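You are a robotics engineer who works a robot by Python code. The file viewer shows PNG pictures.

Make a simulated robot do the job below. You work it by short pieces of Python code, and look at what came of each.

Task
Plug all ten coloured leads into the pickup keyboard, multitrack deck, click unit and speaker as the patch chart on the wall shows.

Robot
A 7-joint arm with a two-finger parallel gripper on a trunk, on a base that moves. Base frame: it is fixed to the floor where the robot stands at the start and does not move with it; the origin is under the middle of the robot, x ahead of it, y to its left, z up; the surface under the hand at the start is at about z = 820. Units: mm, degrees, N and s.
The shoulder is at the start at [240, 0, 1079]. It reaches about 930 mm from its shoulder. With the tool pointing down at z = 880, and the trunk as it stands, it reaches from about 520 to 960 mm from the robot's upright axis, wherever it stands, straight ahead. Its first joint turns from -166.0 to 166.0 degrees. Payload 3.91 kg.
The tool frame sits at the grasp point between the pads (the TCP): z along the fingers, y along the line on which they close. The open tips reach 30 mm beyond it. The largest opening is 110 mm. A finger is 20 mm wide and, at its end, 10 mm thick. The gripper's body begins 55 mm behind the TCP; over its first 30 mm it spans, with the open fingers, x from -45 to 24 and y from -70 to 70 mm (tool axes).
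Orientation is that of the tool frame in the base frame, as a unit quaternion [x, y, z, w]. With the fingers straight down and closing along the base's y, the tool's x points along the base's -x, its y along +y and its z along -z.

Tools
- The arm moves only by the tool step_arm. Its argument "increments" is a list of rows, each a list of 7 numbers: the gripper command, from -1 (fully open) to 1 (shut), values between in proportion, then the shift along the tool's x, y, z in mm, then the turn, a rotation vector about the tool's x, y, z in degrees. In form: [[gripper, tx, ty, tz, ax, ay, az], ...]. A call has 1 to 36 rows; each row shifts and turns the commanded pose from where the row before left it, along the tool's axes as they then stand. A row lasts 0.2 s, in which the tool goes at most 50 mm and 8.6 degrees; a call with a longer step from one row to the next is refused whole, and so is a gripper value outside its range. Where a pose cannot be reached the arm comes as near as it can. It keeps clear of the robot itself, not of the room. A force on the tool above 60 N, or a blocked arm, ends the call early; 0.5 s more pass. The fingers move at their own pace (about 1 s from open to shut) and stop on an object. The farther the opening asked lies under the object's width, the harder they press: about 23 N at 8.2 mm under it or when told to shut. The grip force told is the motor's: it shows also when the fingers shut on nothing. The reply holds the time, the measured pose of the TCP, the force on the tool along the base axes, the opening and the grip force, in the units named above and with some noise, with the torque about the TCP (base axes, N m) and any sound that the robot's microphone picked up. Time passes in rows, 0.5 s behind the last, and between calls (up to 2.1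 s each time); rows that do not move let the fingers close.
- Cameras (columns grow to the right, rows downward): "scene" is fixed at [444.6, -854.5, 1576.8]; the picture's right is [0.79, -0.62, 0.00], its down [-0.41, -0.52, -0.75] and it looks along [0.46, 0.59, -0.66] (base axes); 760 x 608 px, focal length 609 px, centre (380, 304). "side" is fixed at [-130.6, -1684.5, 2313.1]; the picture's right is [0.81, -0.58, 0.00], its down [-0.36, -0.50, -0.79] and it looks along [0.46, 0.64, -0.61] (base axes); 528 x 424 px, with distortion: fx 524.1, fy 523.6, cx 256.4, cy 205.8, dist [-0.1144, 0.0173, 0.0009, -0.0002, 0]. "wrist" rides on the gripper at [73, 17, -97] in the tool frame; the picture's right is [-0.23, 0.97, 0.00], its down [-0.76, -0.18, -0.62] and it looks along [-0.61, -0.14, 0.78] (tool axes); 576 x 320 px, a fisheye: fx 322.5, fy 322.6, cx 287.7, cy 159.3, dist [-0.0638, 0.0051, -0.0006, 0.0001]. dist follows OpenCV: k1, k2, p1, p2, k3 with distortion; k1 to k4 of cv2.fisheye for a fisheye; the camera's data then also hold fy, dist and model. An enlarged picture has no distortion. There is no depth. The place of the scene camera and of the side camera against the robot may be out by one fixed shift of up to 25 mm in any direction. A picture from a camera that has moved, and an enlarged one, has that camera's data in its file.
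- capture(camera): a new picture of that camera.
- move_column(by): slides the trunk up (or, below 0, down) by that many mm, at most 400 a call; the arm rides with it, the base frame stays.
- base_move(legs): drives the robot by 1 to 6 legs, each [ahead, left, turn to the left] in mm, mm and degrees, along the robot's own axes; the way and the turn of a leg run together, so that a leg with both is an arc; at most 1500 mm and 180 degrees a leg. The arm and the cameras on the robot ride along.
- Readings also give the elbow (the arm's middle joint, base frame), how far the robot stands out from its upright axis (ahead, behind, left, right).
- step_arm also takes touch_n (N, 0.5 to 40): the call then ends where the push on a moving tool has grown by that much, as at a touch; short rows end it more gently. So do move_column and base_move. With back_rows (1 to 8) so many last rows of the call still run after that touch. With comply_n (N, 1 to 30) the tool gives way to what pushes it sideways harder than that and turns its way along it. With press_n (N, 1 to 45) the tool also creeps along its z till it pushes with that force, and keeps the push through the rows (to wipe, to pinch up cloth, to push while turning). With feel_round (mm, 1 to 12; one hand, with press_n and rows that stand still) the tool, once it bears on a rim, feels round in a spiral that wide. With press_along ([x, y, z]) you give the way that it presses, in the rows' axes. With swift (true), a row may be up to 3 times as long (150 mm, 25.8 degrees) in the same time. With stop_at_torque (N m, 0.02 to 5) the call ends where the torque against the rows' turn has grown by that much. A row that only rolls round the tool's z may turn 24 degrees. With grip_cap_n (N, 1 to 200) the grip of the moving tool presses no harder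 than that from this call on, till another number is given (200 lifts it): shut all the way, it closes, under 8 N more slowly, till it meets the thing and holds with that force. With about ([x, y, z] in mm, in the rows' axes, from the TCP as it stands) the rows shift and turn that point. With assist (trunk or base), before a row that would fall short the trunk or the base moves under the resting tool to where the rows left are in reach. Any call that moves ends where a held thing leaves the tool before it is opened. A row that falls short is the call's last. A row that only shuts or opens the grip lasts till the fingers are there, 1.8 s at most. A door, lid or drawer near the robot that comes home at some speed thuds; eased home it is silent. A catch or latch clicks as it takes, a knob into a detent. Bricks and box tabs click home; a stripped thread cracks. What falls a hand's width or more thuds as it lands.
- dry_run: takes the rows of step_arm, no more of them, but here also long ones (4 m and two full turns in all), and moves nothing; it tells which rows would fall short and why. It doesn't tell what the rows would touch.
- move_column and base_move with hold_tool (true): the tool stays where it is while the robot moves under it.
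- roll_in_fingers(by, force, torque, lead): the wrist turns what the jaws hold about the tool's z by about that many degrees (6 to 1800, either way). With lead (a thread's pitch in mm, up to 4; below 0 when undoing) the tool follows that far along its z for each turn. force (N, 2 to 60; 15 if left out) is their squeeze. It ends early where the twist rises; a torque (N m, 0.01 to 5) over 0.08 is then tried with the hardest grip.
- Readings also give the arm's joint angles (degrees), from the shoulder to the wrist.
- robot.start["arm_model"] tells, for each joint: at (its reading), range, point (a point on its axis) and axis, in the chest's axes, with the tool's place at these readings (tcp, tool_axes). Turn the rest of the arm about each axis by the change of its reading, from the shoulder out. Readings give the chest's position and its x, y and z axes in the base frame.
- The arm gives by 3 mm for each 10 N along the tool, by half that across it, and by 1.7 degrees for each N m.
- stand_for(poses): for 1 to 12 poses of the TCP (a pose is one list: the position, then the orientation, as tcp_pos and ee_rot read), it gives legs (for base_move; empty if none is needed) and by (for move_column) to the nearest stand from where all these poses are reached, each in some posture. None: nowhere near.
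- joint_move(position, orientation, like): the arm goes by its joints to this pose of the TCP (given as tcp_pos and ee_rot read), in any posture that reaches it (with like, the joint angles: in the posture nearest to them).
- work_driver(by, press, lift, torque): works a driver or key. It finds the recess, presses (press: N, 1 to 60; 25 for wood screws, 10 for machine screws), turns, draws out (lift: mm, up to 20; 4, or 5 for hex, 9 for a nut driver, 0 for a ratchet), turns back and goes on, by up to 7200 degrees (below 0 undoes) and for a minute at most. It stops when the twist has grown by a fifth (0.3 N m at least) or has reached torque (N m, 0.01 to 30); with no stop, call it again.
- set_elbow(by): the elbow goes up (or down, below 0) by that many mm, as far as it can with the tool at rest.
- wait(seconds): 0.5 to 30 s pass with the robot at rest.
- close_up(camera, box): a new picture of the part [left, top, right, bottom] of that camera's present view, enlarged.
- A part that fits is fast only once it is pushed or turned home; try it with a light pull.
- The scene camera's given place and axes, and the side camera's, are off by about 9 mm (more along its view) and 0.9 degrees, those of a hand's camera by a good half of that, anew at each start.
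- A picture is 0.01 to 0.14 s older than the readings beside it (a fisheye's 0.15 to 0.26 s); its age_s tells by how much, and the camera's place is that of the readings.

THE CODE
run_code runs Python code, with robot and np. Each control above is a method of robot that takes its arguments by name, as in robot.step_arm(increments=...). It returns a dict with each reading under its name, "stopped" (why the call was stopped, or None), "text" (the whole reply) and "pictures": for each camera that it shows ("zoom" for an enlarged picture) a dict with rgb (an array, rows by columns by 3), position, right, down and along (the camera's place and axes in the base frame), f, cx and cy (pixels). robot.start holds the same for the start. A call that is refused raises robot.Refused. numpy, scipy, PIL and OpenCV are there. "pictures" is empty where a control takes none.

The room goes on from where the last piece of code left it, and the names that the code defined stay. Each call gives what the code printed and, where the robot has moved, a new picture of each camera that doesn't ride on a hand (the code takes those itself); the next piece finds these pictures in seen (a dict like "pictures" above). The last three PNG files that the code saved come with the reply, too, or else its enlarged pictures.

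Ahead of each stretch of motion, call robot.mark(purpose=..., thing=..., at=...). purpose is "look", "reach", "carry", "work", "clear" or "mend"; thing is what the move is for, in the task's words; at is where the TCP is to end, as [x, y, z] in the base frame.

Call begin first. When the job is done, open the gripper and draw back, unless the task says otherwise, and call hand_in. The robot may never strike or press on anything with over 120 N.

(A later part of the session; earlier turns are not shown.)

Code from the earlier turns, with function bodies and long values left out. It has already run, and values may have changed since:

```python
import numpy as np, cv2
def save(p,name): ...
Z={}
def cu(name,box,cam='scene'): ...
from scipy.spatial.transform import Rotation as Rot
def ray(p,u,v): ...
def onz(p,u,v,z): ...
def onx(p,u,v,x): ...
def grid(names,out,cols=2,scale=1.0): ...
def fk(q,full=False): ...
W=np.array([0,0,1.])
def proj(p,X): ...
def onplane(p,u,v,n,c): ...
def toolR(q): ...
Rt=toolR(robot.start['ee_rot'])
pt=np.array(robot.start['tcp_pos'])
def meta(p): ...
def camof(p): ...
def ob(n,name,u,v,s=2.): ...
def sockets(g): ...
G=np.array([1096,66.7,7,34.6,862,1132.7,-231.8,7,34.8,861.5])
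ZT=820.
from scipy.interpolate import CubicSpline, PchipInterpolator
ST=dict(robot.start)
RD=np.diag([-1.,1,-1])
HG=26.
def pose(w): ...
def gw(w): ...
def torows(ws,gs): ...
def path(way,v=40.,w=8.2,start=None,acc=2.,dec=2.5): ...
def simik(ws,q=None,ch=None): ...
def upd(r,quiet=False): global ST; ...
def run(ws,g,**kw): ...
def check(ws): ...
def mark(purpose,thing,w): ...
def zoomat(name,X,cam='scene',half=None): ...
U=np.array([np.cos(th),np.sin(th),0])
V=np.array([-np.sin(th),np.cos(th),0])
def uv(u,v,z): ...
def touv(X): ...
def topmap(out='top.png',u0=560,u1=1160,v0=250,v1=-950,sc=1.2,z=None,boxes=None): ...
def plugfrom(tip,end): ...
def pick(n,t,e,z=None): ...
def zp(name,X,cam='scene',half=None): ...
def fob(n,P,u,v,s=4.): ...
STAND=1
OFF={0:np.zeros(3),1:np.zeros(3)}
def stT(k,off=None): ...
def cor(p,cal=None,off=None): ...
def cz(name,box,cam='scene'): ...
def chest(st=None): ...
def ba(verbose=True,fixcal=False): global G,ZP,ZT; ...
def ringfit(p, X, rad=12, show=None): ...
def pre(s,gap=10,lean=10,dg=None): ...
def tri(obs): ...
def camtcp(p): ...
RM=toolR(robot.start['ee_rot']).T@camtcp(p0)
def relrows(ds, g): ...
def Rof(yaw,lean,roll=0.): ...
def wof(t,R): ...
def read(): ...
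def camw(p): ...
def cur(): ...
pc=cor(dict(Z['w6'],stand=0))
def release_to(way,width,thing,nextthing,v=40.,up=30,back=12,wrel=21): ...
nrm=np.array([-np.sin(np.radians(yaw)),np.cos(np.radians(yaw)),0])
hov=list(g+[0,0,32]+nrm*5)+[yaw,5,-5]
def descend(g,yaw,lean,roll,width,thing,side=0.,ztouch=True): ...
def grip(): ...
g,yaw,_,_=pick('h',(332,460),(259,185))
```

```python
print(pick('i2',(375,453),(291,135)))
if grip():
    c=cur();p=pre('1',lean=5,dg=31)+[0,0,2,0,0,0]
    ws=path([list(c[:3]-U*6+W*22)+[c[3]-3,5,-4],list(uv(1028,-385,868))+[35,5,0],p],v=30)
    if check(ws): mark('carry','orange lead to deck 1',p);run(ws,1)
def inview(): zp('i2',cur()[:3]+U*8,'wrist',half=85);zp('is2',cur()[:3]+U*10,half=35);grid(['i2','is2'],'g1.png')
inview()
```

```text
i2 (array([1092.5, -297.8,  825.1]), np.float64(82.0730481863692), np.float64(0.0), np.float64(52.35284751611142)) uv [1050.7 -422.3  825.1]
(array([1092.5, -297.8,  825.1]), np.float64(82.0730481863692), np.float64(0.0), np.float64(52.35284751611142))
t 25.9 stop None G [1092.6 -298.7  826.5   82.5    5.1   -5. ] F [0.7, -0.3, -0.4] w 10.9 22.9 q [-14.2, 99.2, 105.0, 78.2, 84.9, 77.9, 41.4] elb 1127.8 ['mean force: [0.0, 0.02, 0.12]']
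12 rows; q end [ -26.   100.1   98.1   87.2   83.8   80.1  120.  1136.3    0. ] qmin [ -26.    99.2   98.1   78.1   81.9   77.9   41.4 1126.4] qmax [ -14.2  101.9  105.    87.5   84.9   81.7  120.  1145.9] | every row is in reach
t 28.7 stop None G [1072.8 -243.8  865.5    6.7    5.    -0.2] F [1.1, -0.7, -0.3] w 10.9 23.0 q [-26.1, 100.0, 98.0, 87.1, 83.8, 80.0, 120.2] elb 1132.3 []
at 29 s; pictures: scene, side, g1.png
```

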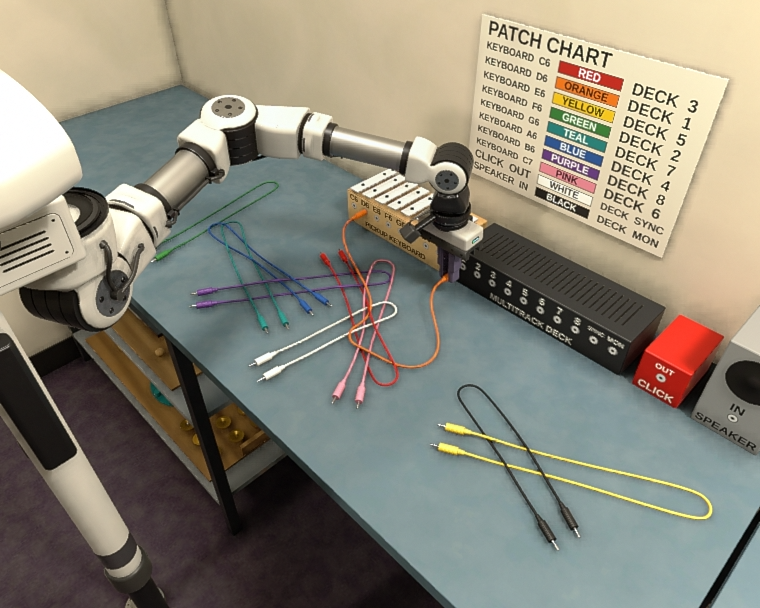

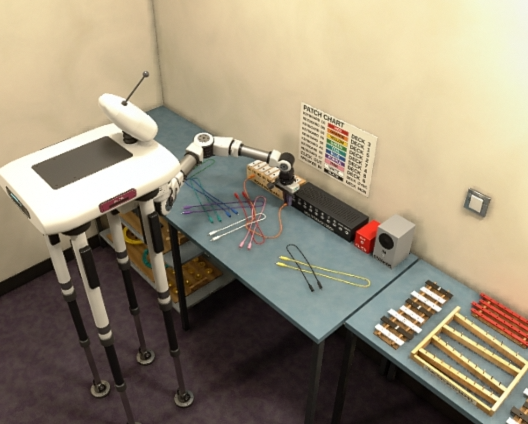

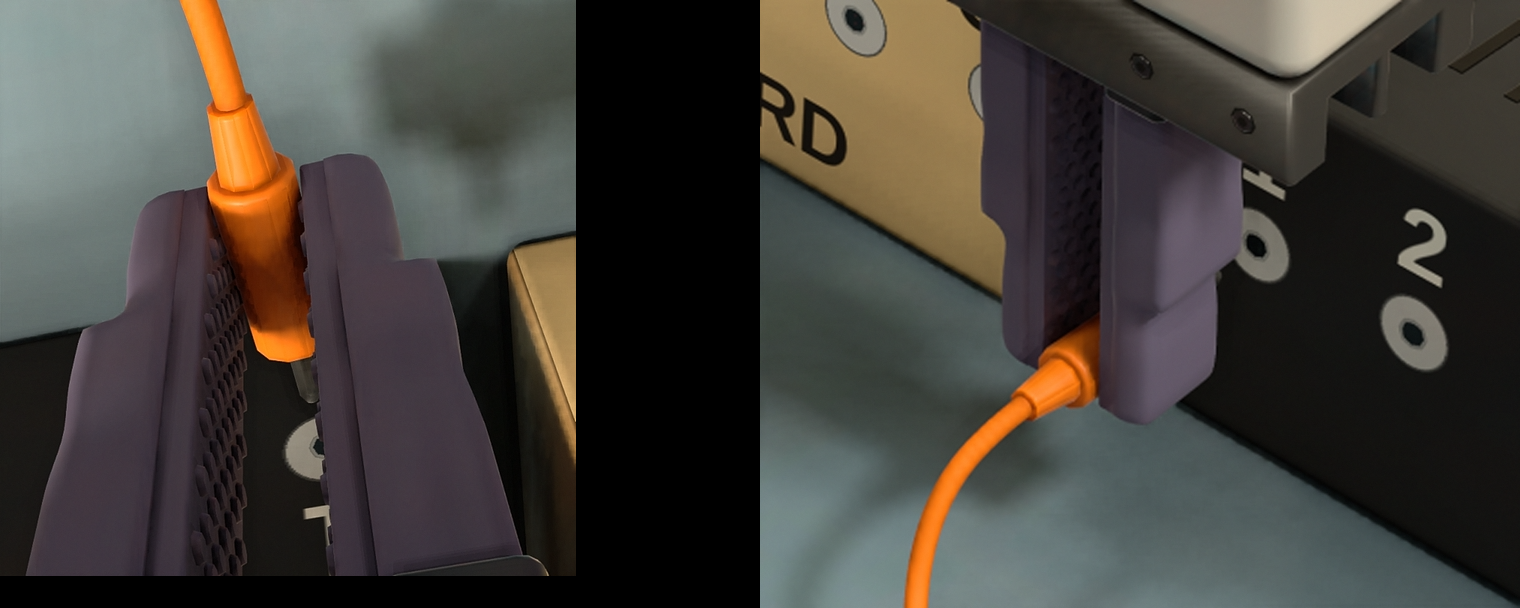

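```python
def measure(wt,we,ws_,st=None,se=None,ss=None,name=None):
    end,e3=tri([('i2',*we),('is2',*se)]);so,e2=tri([('i2',*ws_),('is2',*ss)])
    if st is not None: tip,e1=tri([('i2',*wt),('is2',*st)])
    else:
        o,d=ray(cor(Z['i2']),*wt);b=(o-end)@d;tip=o+d*(-b+np.sqrt(max(0,b*b-((o-end)@(o-end)-52**2))));e1=None
    pf=plugfrom(tip,end)
    print('tip',touv(tip),e1,'end',touv(end),e3,'sock',touv(so),e2,'yaw,pitch,len',np.array(pf[1:]),'rel',touv(so-tip),'tip-G',touv(tip-cur()[:3]))
    if name: print('model',touv(sockets(G).get('S'+name,so)))
    return so-tip
def insert(rel,thing,dlean=0.,dyaw=0.,over=3.2):
    c0=cur();lat=rel-U*(rel@U);gap=rel@U
    mark('work',thing,list(c0[:3]+rel+U*14)+list(c0[3:]))
    a=max(gap-3,0);rest=gap-a+14+over;n=int(np.ceil(rest/3))
    ds=[list(lat*.65+U*a*.4)+[dyaw*.6,dlean*.6,0],list(lat*.35+U*a*.6)+[dyaw*.4,dlean*.4,0]]+[U*rest/n]*n+[U*0]*2
    r=upd(robot.step_arm(increments=relrows(ds,1),touch_n=22));print('went',touv(cur()[:3]-c0[:3]),'needed',round(gap+14,1))
    if 'snap' in r['text'] or 'click' in r['text']:
        f=-np.array(r.get('mean force',r['wrist_force']))@U;b=max(f,0)*.32+1.2
        r=upd(robot.step_arm(increments=relrows([-U*b/2,-U*b/2,U*0,U*0],1)));print('after pull',touv(cur()[:3]-c0[:3]))
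        return True
    return False
rel=measure((310,402),(227,103),(322,447),(461,274),(263,406),(496,245),'1')
if np.abs(touv(rel)[1:]).max()<5: print(insert(rel,'orange plug into deck 1'))
inview();topmap()
```

```text
tip [1068.  -366.9  863.1] [0.0, 0.1] end [1015.5 -366.9  863.7] [0.0, 0.0] sock [1077.4 -366.8  864.1] [0.1, 0.2] yaw,pitch,len [ 6.7 -0.7 52.5] rel [9.4 0.1 1.1] tip-G [30.6 -0.5 -2.5]
model [1078.  -366.2  864.2]
t 31.0 stop None G [1095.4 -240.4  865.5    6.6    4.5    0. ] F [-9.0, -0.3, -1.8] w 10.9 23.0 q [-23.6, 99.2, 98.3, 80.6, 83.2, 80.9, 124.2] elb 1131.2 ['mean force: [-7.96, 0.15, -2.07]']
went [22.8  0.7  0. ] needed 23.4
False
at 31 s; pictures: scene, side, g1.png, top.png
```

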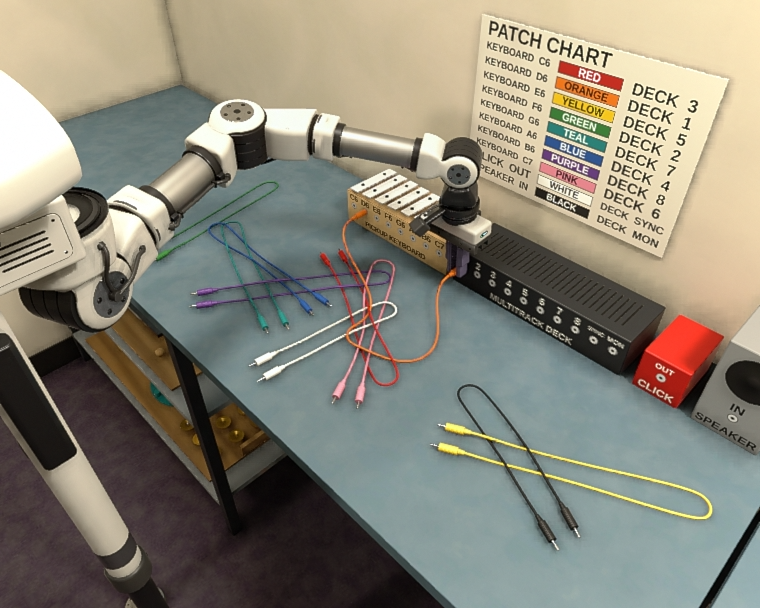

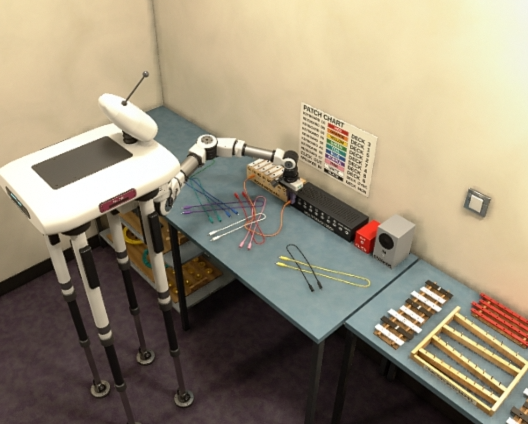

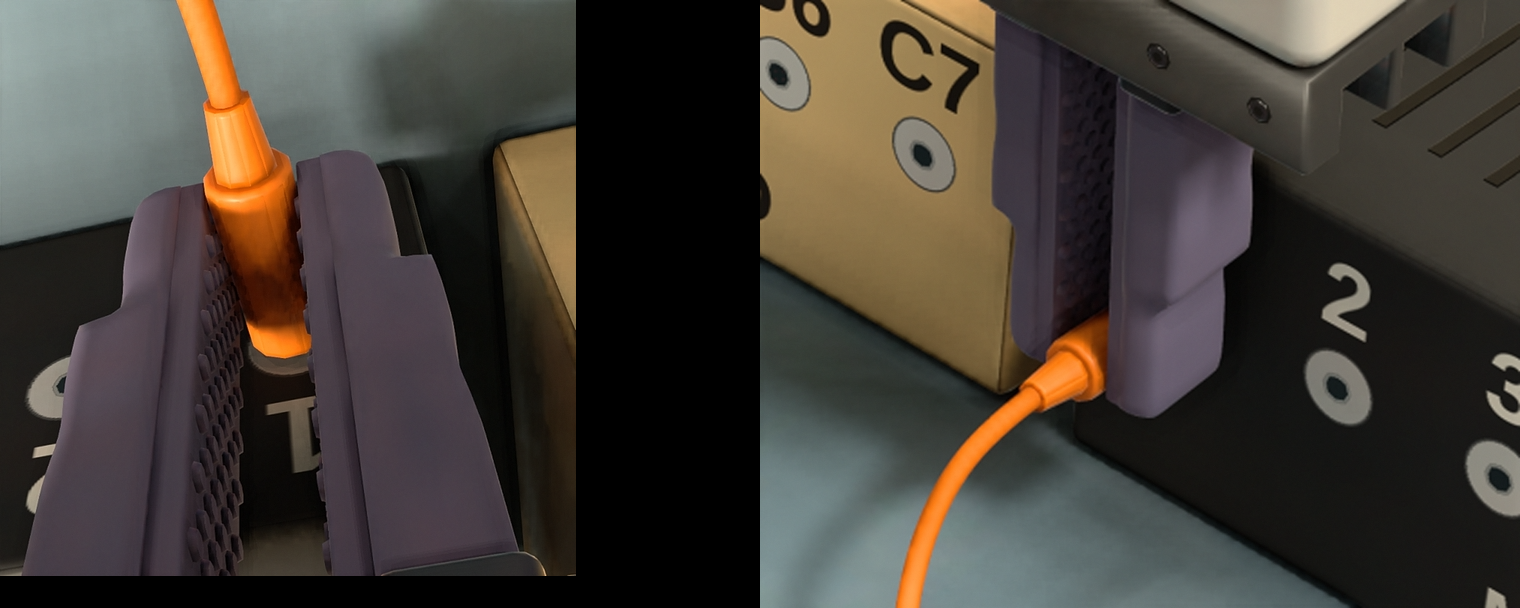

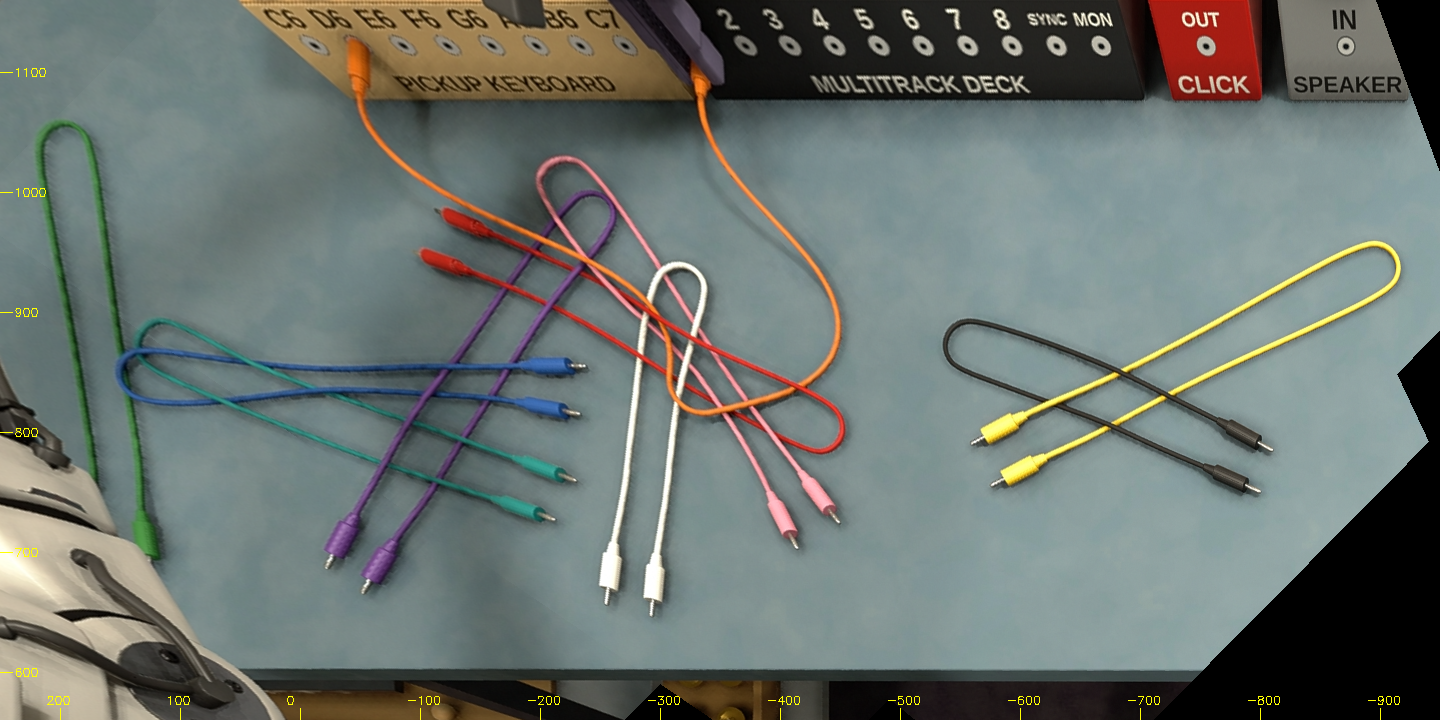

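```python
def pushmore(d=3.):
    c0=cur()
    r=upd(robot.step_arm(increments=relrows([U*d/2]*2+[U*0]*2,1),touch_n=18));print('went',touv(cur()[:3]-c0[:3]))
    if 'snap' in r['text']:
        f=-np.array(r.get('mean force',r['wrist_force']))@U;b=max(f,0)*.32+1.2
        r=upd(robot.step_arm(increments=relrows([-U*b/2,-U*b/2,U*0,U*0],1)));print('after pull',touv(cur()[:3]-c0[:3]))
        return True
print(pushmore());inview()
zp('r',uv(940,-160,826),half=55);zp('r2',uv(850,-350,826),half=55);grid(['r','r2'],'g2.png')
```

```text
t 32.0 stop None G [1097.7 -239.8  865.4    6.6    4.4   -0. ] F [-8.9, 0.8, -1.5] w 10.9 23.1 q [-23.3, 99.1, 98.3, 80.0, 83.2, 81.0, 124.5] elb 1129.8 ['mean force: [-8.91, 0.66, -2.23]', 'heard: snap']
went [ 2.4  0.4 -0.1]
t 32.9 stop None G [1097.4 -239.8  865.3    6.7    4.9   -0.1] F [-0.7, -0.6, -5.0] w 10.9 23.5 q [-23.7, 99.2, 98.2, 80.7, 83.5, 80.7, 124.1] elb 1130.8 ['mean force: [-0.7, -0.44, -4.72]']
after pull [ 2.1  0.4 -0.3]
True
at 33 s; pictures: scene, side, g1.png, g2.png
```

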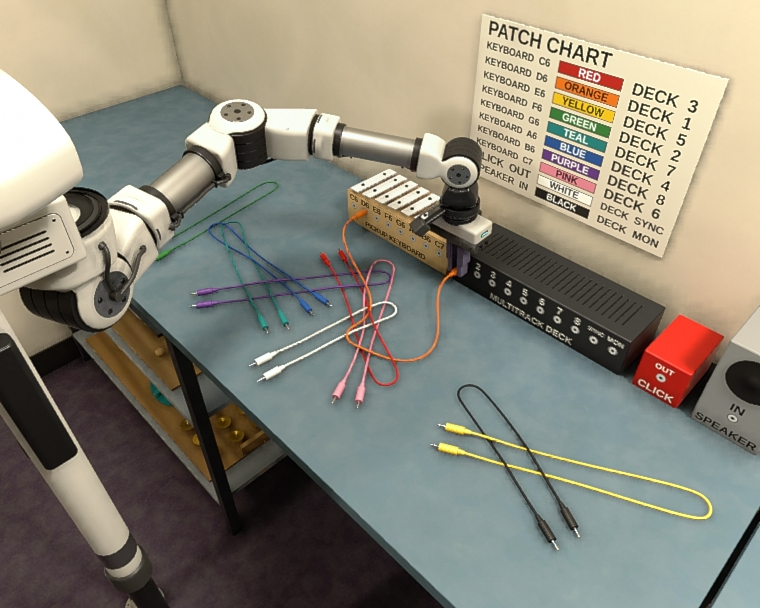

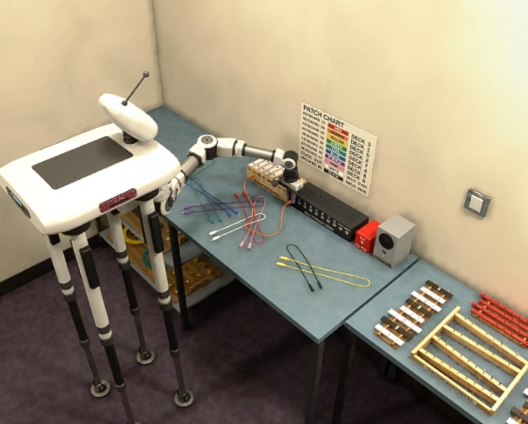

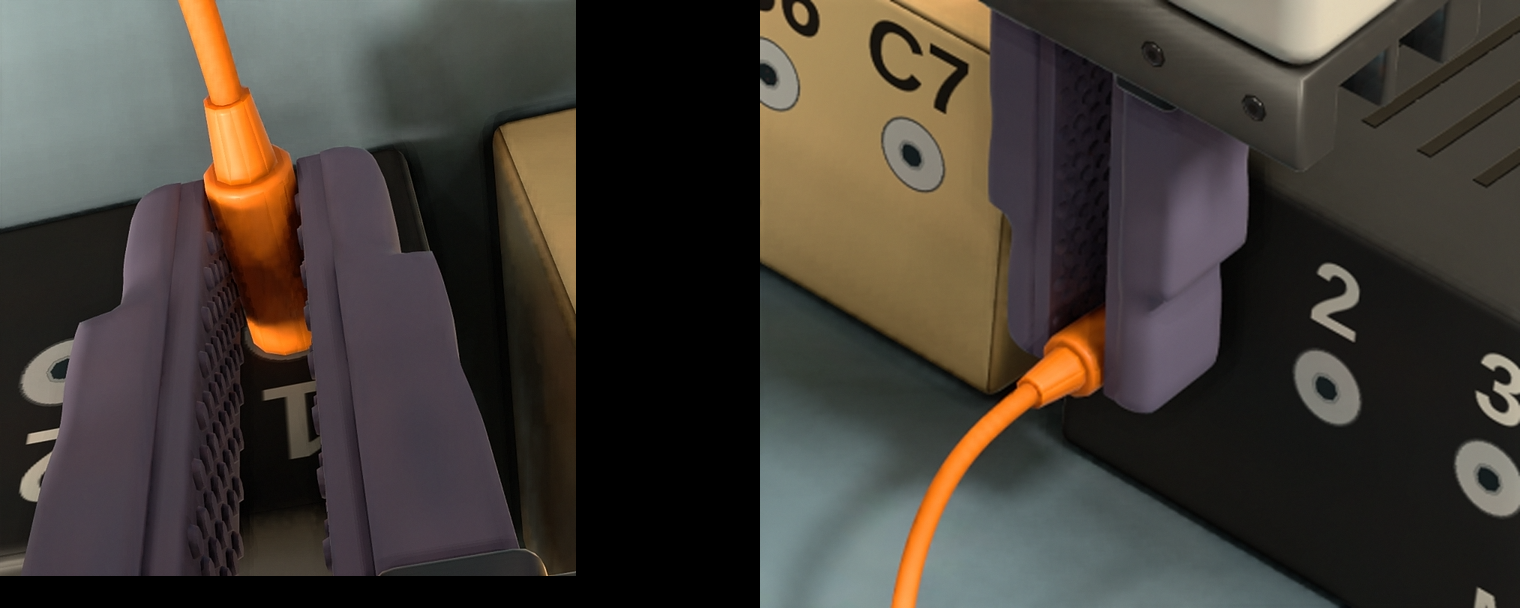

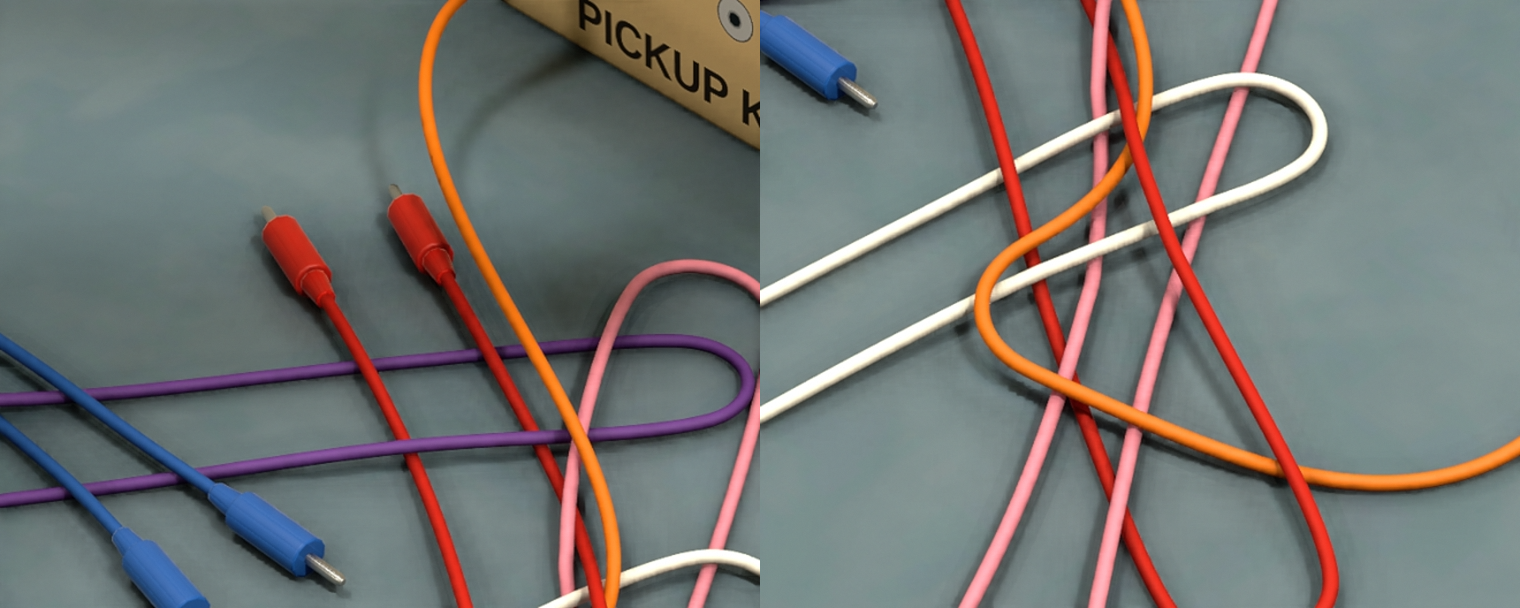

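```python
def insert(rel,thing,dlean=0.,dyaw=0.,over=6.):
    rel=rel-W*.6;c0=cur();lat=rel-U*(rel@U);gap=rel@U
    mark('work',thing,list(c0[:3]+rel+U*15)+list(c0[3:]))
    a=max(gap-3,0);rest=gap-a+14+over;n=int(np.ceil(rest/3))
    ds=[list(lat*.65+U*a*.4)+[dyaw*.6,dlean*.6,0],list(lat*.35+U*a*.6)+[dyaw*.4,dlean*.4,0]]+[U*rest/n]*n+[U*0]*2
    r=upd(robot.step_arm(increments=relrows(ds,1),touch_n=20));print('went',touv(cur()[:3]-c0[:3]),'needed',round(gap+15,1))
    if 'snap' in r['text']: pull(r);print('after pull',touv(cur()[:3]-c0[:3]));return True
    return False
def pull(r):
    f=-np.array(r.get('mean force',r['wrist_force']))@U;b=max(f,0)*.38+1.5
    return upd(robot.step_arm(increments=relrows([-U*b/2,-U*b/2,U*0,U*0],1)))
def pushmore(d=3.):
    c0=cur()
    r=upd(robot.step_arm(increments=relrows([U*d/2]*2+[U*0]*2,1),touch_n=18));print('went',touv(cur()[:3]-c0[:3]))
    if 'snap' in r['text']: pull(r);print('after pull',touv(cur()[:3]-c0[:3]));return True
def hoverview(g): zp('h',g,'wrist',half=85);zp('hs',np.array(g[:3])+[0,0,15],half=45);grid(['h','hs'],'g1.png')
g,yaw,_,_=pick('r',(266,208),(326,301))
hov=list(g+[0,0,32])+[yaw,5,0]
release_to([list(uv(985,-210,912))+[50,5,0],list(g+[3,-4,55])+[yaw-2,5,0],hov],26,'orange plug in deck 1','red lead, first plug')
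hoverview(g)
```

```text
r (array([946.9, -15.3, 825.1]), np.float64(76.62719345585619), np.float64(0.0), np.float64(50.09058489133518)) uv [ 938.7 -124.8  825.1]
13 rows; q end [ -61.3  107.   100.5  111.3   82.1   76.7   62.5 1176.6    0. ] qmin [ -61.3   99.2   94.9   80.9   78.2   76.7   62.5 1130.3] qmax [ -23.7  108.9  100.5  111.3   83.6   82.7  123.9 1191. ] | every row is in reach
t 37.2 stop None G [948.4 -16.1 858.6  76.7   4.8  -0.4] F [0.0, 0.3, 0.6] w 25.7 0.1 q [-61.3, 106.7, 100.1, 111.1, 82.2, 76.8, 62.5] elb 1174.4 []
at 37 s; pictures: scene, side, g1.png
```

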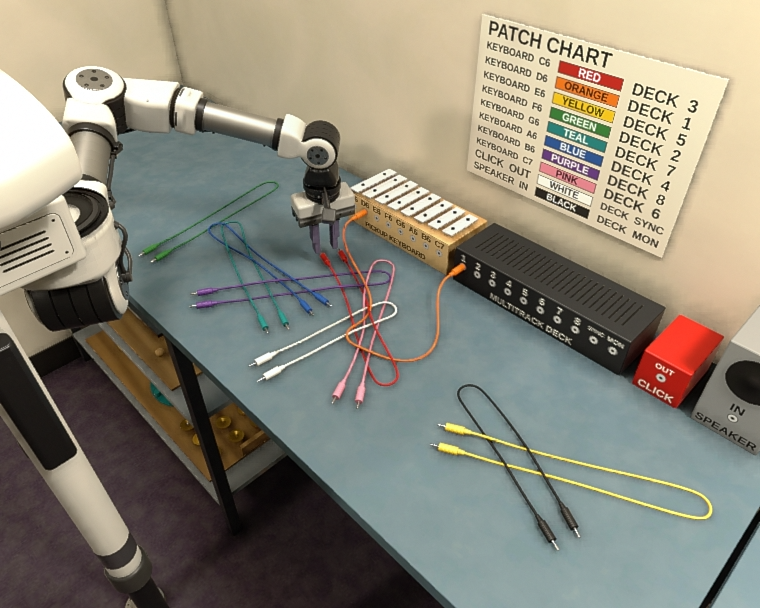

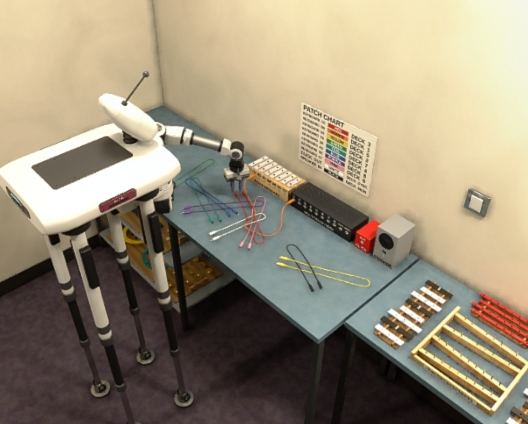

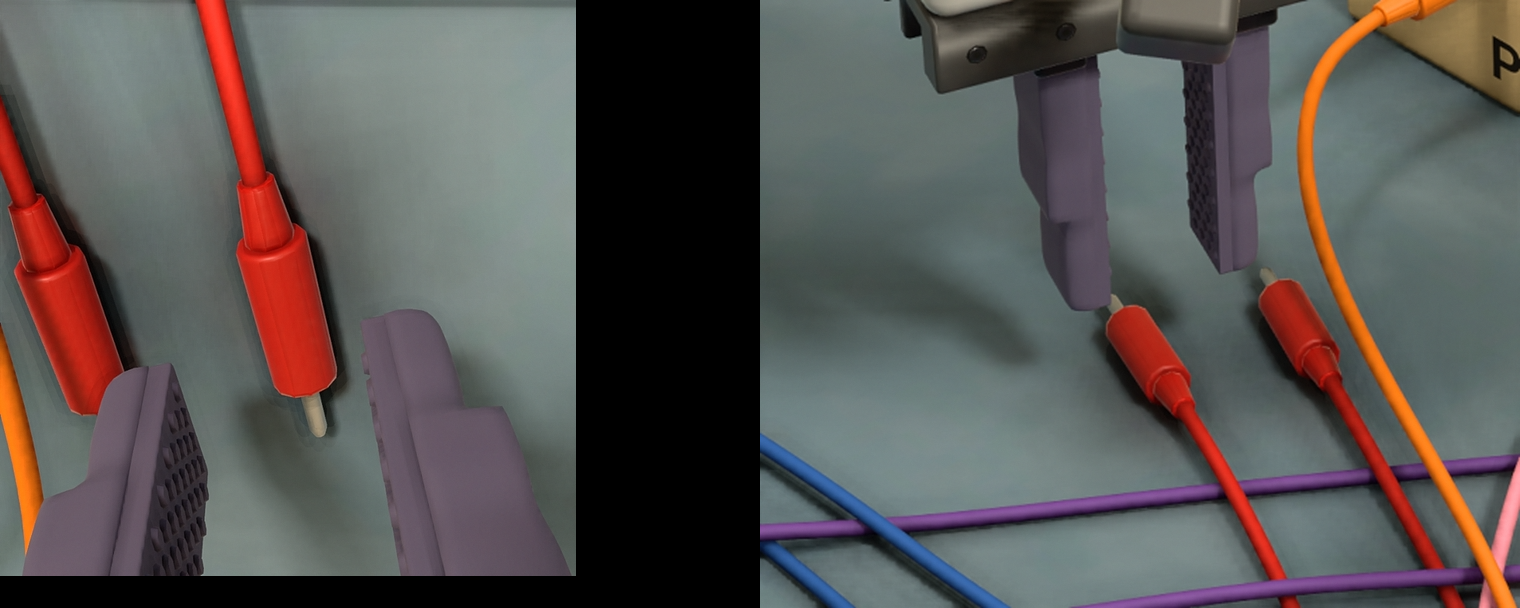

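```python
def carry(way,thing,v=35,**kw):
    ws=path(way,v=v)
    if check(ws): mark('carry',thing,way[-1]);return run(ws,1,**kw)
g,yaw,_,_=pick('h',(320,436),(255,180))
r=descend(g,yaw,5,0,26,'red lead, first plug')
if cur()[2]<827 and grip():
    c=cur();p=pre('C6',lean=5,dg=30)+[0,0,1,0,0,0]
    carry([list(c[:3]+V*8+W*22)+[c[3]-6,5,0],list(uv(1000,-66,868))+[24,5,0],p],'red lead to keyboard C6')
inview()
```

```text
h (array([946.3, -16.5, 825.1]), np.float64(77.17993626659815), np.float64(0.0), np.float64(50.25467684488362)) uv [ 938.  -126.   825.1]
t 39.6 stop stopped in row 10: the force on the tool changed by as much as was asked; the commanded pose now lies on the row's line, as far along as the tool got G [944.4 -14.8 824.9  77.2   5.1   0.1] F [0.4, 0.6, 0.9] w 25.7 0.1 q [-60.4, 104.5, 103.8, 111.4, 85.6, 74.8, 60.7] elb 1160.0 []
t 40.4 stop None G [944.5 -14.9 824.9  77.2   5.1   0.1] F [1.5, 0.1, -0.4] w 10.8 22.8 q [-60.4, 104.5, 103.8, 111.4, 85.6, 74.7, 60.7] elb 1160.0 ['mean force: [0.08, 0.18, 0.08]']
11 rows; q end [ -57.7   99.7   97.6   88.2   82.5   78.4  150.8 1133.6    0. ] qmin [ -64.6   99.7   97.6   88.2   82.5   74.7   60.7 1133.6] qmax [ -57.7  106.   103.8  111.8   85.7   78.4  150.8 1170.4] | every row is in reach
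t 43.1 stop None G [1038.8   57.7  865.5    6.8    4.9   -0. ] F [-0.2, -0.5, 0.1] w 10.5 23.2 q [-57.6, 99.7, 97.5, 88.2, 82.4, 78.7, 150.6] elb 1134.2 []
at 43 s; pictures: scene, side, g1.png
```

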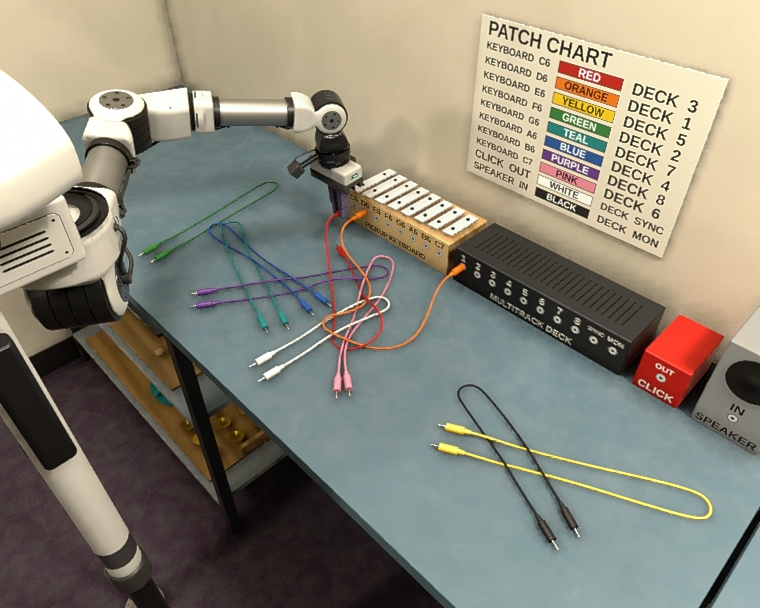

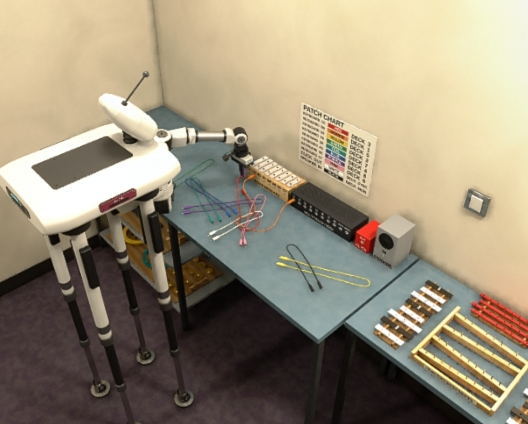

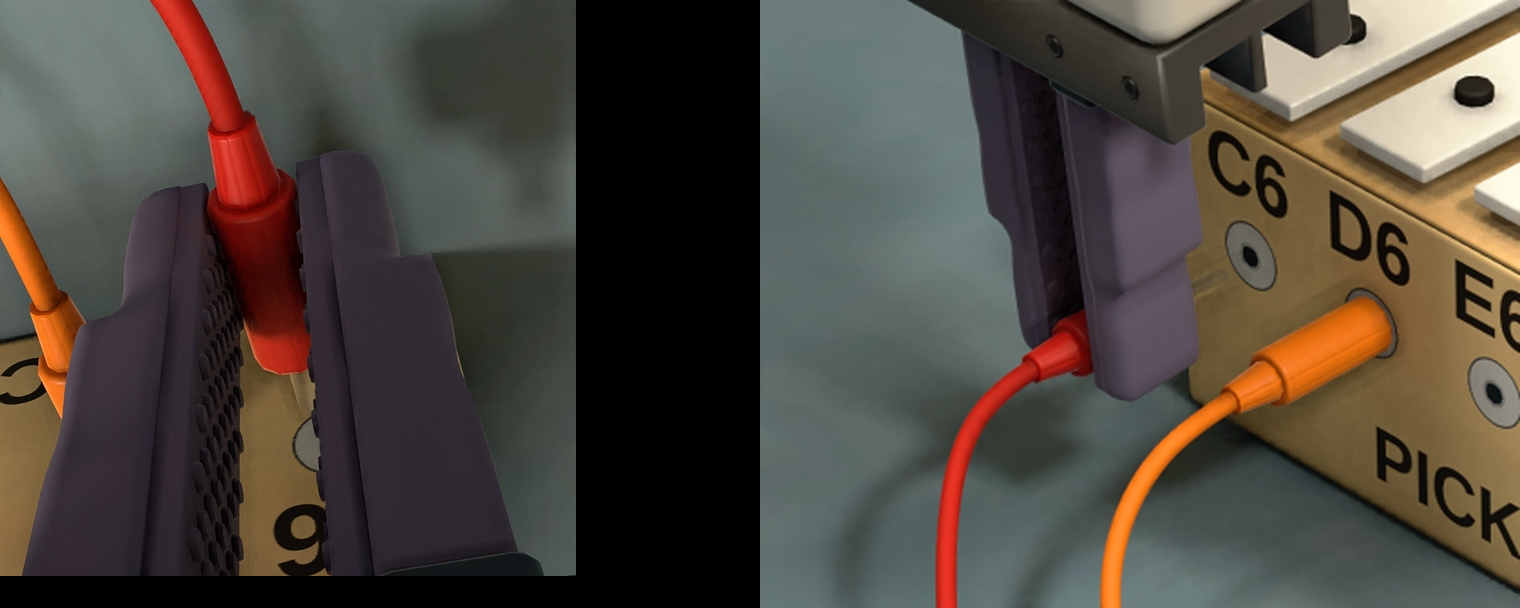

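```python
rel=measure((311,411),(231,122),(329,440),(466,276),(271,370),(490,256),'C6')
if np.abs(touv(rel)[1:]).max()<5: print(insert(rel,'red plug into keyboard C6'))
inview();topmap()
```

```text
tip [1070.2  -63.7  863.4] [0.0, 0.0] end [1018.4  -63.8  865.1] [0.1, 0.2] sock [1077.7  -62.2  863.4] [0.2, 0.6] yaw,pitch,len [ 6.7 -1.8 51.9] rel [ 7.5  1.6 -0.1] tip-G [31.8 -0.8 -2.1]
model [1078.8  -61.5  863.4]
t 45.7 stop None G [1061.4   63.8  864.7    6.5    4.2    0.3] F [-16.3, -1.8, 0.0] w 10.9 22.3 q [-53.7, 98.9, 98.0, 81.4, 82.1, 79.9, 153.8] elb 1129.6 ['mean force: [-15.98, -1.06, 0.71]', 'heard: snap']
went [23.2  3.4 -0.8] needed 22.5
t 46.6 stop None G [1061.2   63.3  863.9    6.8    5.3    0.3] F [2.9, 2.9, -1.7] w 10.9 22.6 q [-54.6, 99.0, 97.9, 82.9, 82.7, 78.8, 152.8] elb 1130.6 ['mean force: [2.83, 2.52, -1.12]']
after pull [22.9  2.9 -1.6]
True
at 47 s; pictures: scene, side, g1.png, top.png
```

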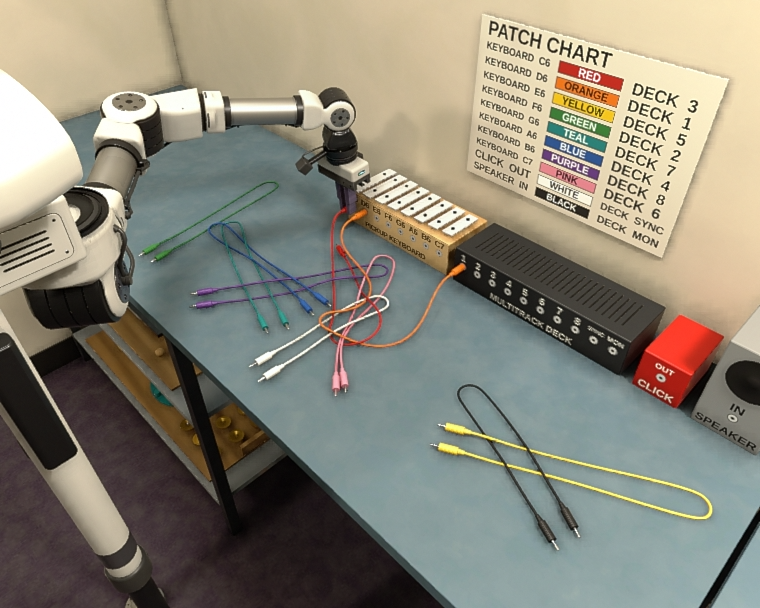

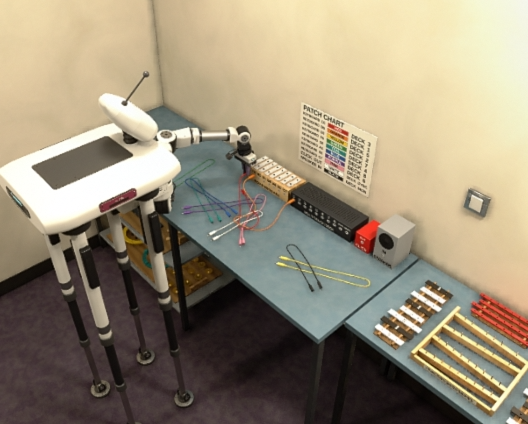

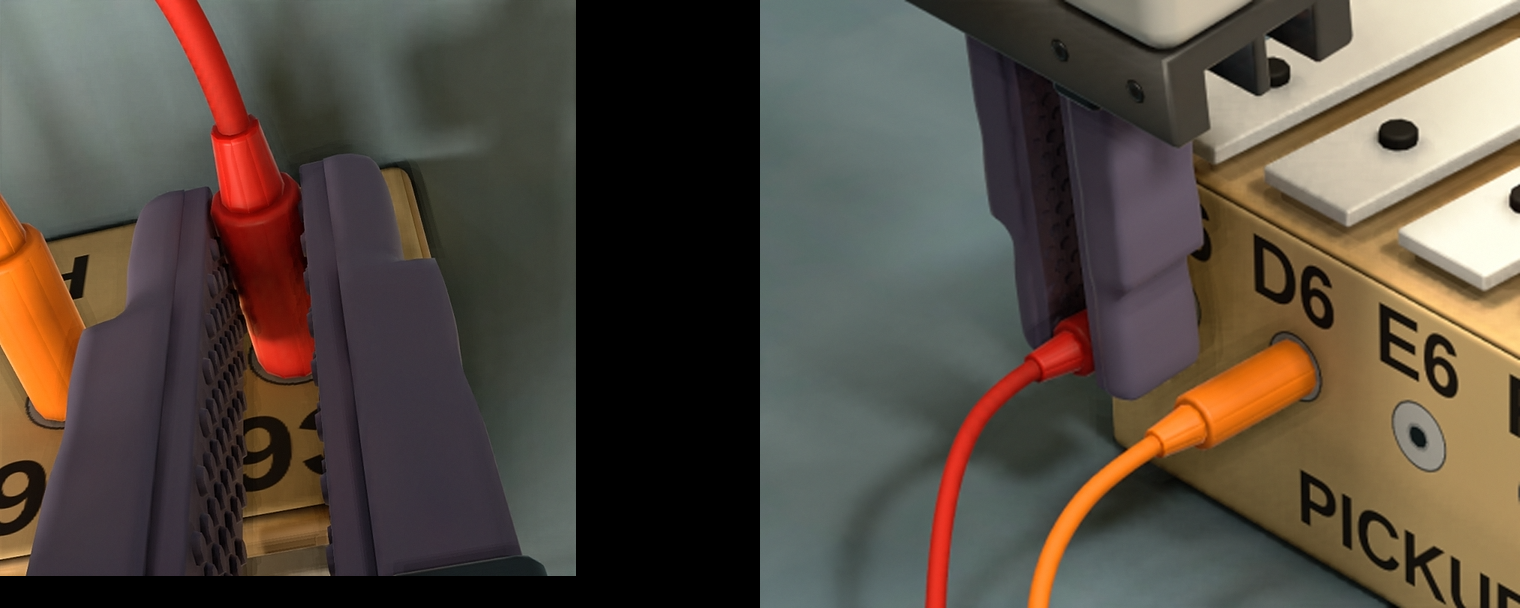

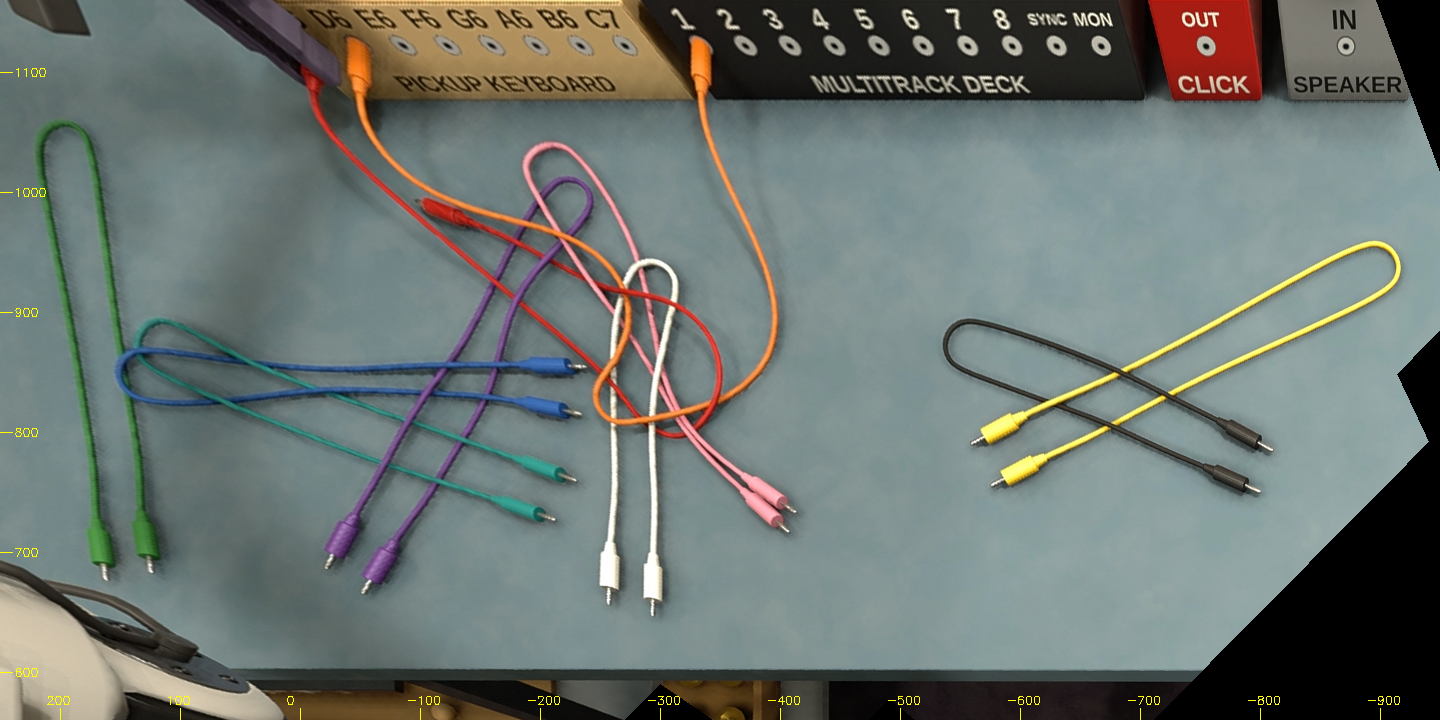

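```python
zp('r',uv(970,-130,826),half=40);zp('rw',uv(975,-130,826),'wrist',half=100);grid(['r','rw'],'g1.png')
```

```text
at 47 s; pictures: g1.png
```

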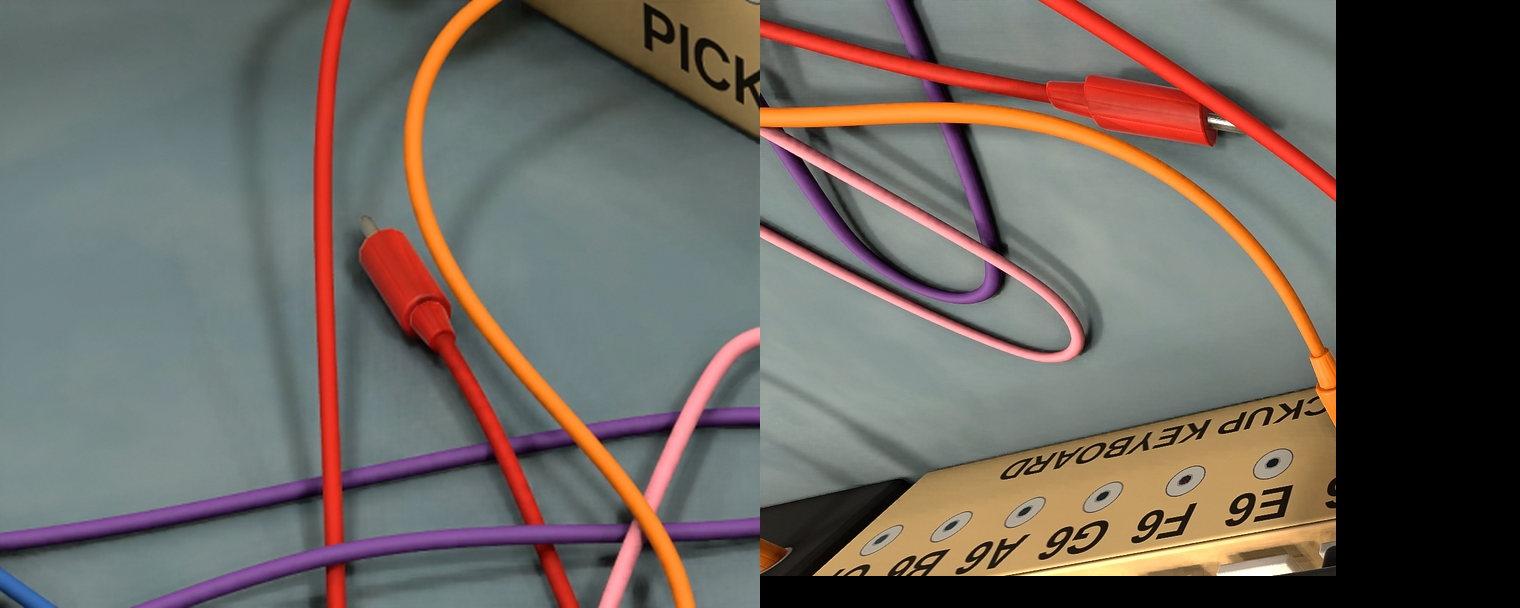

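```python
def curve3(nA,pa,nB,pb):
    pa=np.array(pa,float);s=np.concatenate([[0],np.cumsum(np.linalg.norm(np.diff(pa,axis=0),axis=1))]);D=CubicSpline(s,pa)(np.linspace(0,s[-1],300))
    cA=cor(Z[nA]);cB=cor(Z[nB]);RA=[ray(cA,*d) for d in D];out=[]
    for b in pb:
        o,d=ray(cB,*b);e=[abs((oa-o)@np.cross(d,da))/np.linalg.norm(np.cross(d,da)) for oa,da in RA];i=int(np.argmin(e))
        X,_=tri([(nA,*D[i]),(nB,*b)]);out.append(list(X)+[e[i]])
    return np.array(out)
def local(P,g,yaw):
    R=Rot.from_euler('z',yaw,degrees=True).as_matrix();return (np.atleast_2d(P)[:,:3]-[g[0],g[1],ZT])@R
g,yaw,_,_=pick('r',(364,216),(442,344));print(pick('rw',(1243-760,126),(1050-760,95)))
oc=curve3('r',[(480,5),(430,60),(413,150),(440,255),(500,345),(590,440),(655,530),(685,605)],'rw',[(x-760,y) for x,y in [(900,113),(1000,116),(1080,134),(1140,160),(1200,197),(1260,255),(1300,318)]])
rc=curve3('r',[(341,0),(326,100),(323,200),(327,320),(332,450),(337,600)],'rw',[(x-760,y) for x,y in [(1055,3),(1110,32),(1170,70),(1230,112),(1280,148),(1330,186)]])
print(local(oc,g,yaw),oc[:,3]);print(local(rc,g,yaw),rc[:,3])
```

```text
r (array([988.3, -11.4, 825.1]), np.float64(74.35882886827548), np.float64(0.0), np.float64(50.991945827735506)) uv [ 980.3 -125.8  825.1]
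rw (array([988.2, -13.3, 825.1]), np.float64(75.20607534816186), np.float64(0.0), np.float64(48.39716875837837)) uv [ 980.  -127.6  825.1]
(array([988.2, -13.3, 825.1]), np.float64(75.20607534816186), np.float64(0.0), np.float64(48.39716875837837))
[[-51.9  -7.7  17.7]
 [-12.9   0.3  38.8]
 [-13.1  -6.6  14.1]
 [ -9.7 -15.6  -5. ]
 [ -6.  -32.7 -33.6]
 [ 36.8 -20.9  39.3]
 [ 46.3 -35.5  42. ]] [0.  0.  0.  0.  0.  0.2 0.5]
[[-2.8 19.2 24.7]
 [ 6.4 16.2 24.2]
 [18.5 11.9 26.8]
 [31.5  6.9 30.9]
 [42.5  2.2 33.8]
 [54.  -3.3 36.2]] [0.  0.  0.  0.  0.  0.1]
at 47 s; pictures: none, as the robot has not moved
```

```python
g,yaw,_,_=pick('r',(364,216),(442,344));yaw=74.8
hov=list(g+[0,0,44])+[yaw,5,0]
release_to([list(uv(995,-110,900))+[55,5,0],hov],4,'red plug in keyboard C6','red lead, second plug')
zp('h',g+[0,0,10],'wrist',half=100);zp('hs',np.array(g[:3])+[0,0,15],half=45);grid(['h','hs'],'g1.png')
```

```text
r (array([988.3, -11.4, 825.1]), np.float64(74.35882886827548), np.float64(0.0), np.float64(50.991945827735506)) uv [ 980.3 -125.8  825.1]
12 rows; q end [ -56.1  107.4  101.3  102.3   79.8   77.5   68.5 1178.9    0. ] qmin [ -58.7   99.    95.6   82.6   78.6   77.5   68.5 1129.3] qmax [ -54.4  107.9  101.3  102.3   82.7   80.7  152.9 1184.2] | every row is in reach
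t 50.6 stop None G [986.4 -11.2 870.8  74.8   4.7   0.1] F [1.0, 0.2, 0.6] w 3.4 0.1 q [-56.5, 107.3, 100.9, 102.5, 79.4, 77.8, 68.8] elb 1177.2 []
at 51 s; pictures: scene, side, g1.png
```

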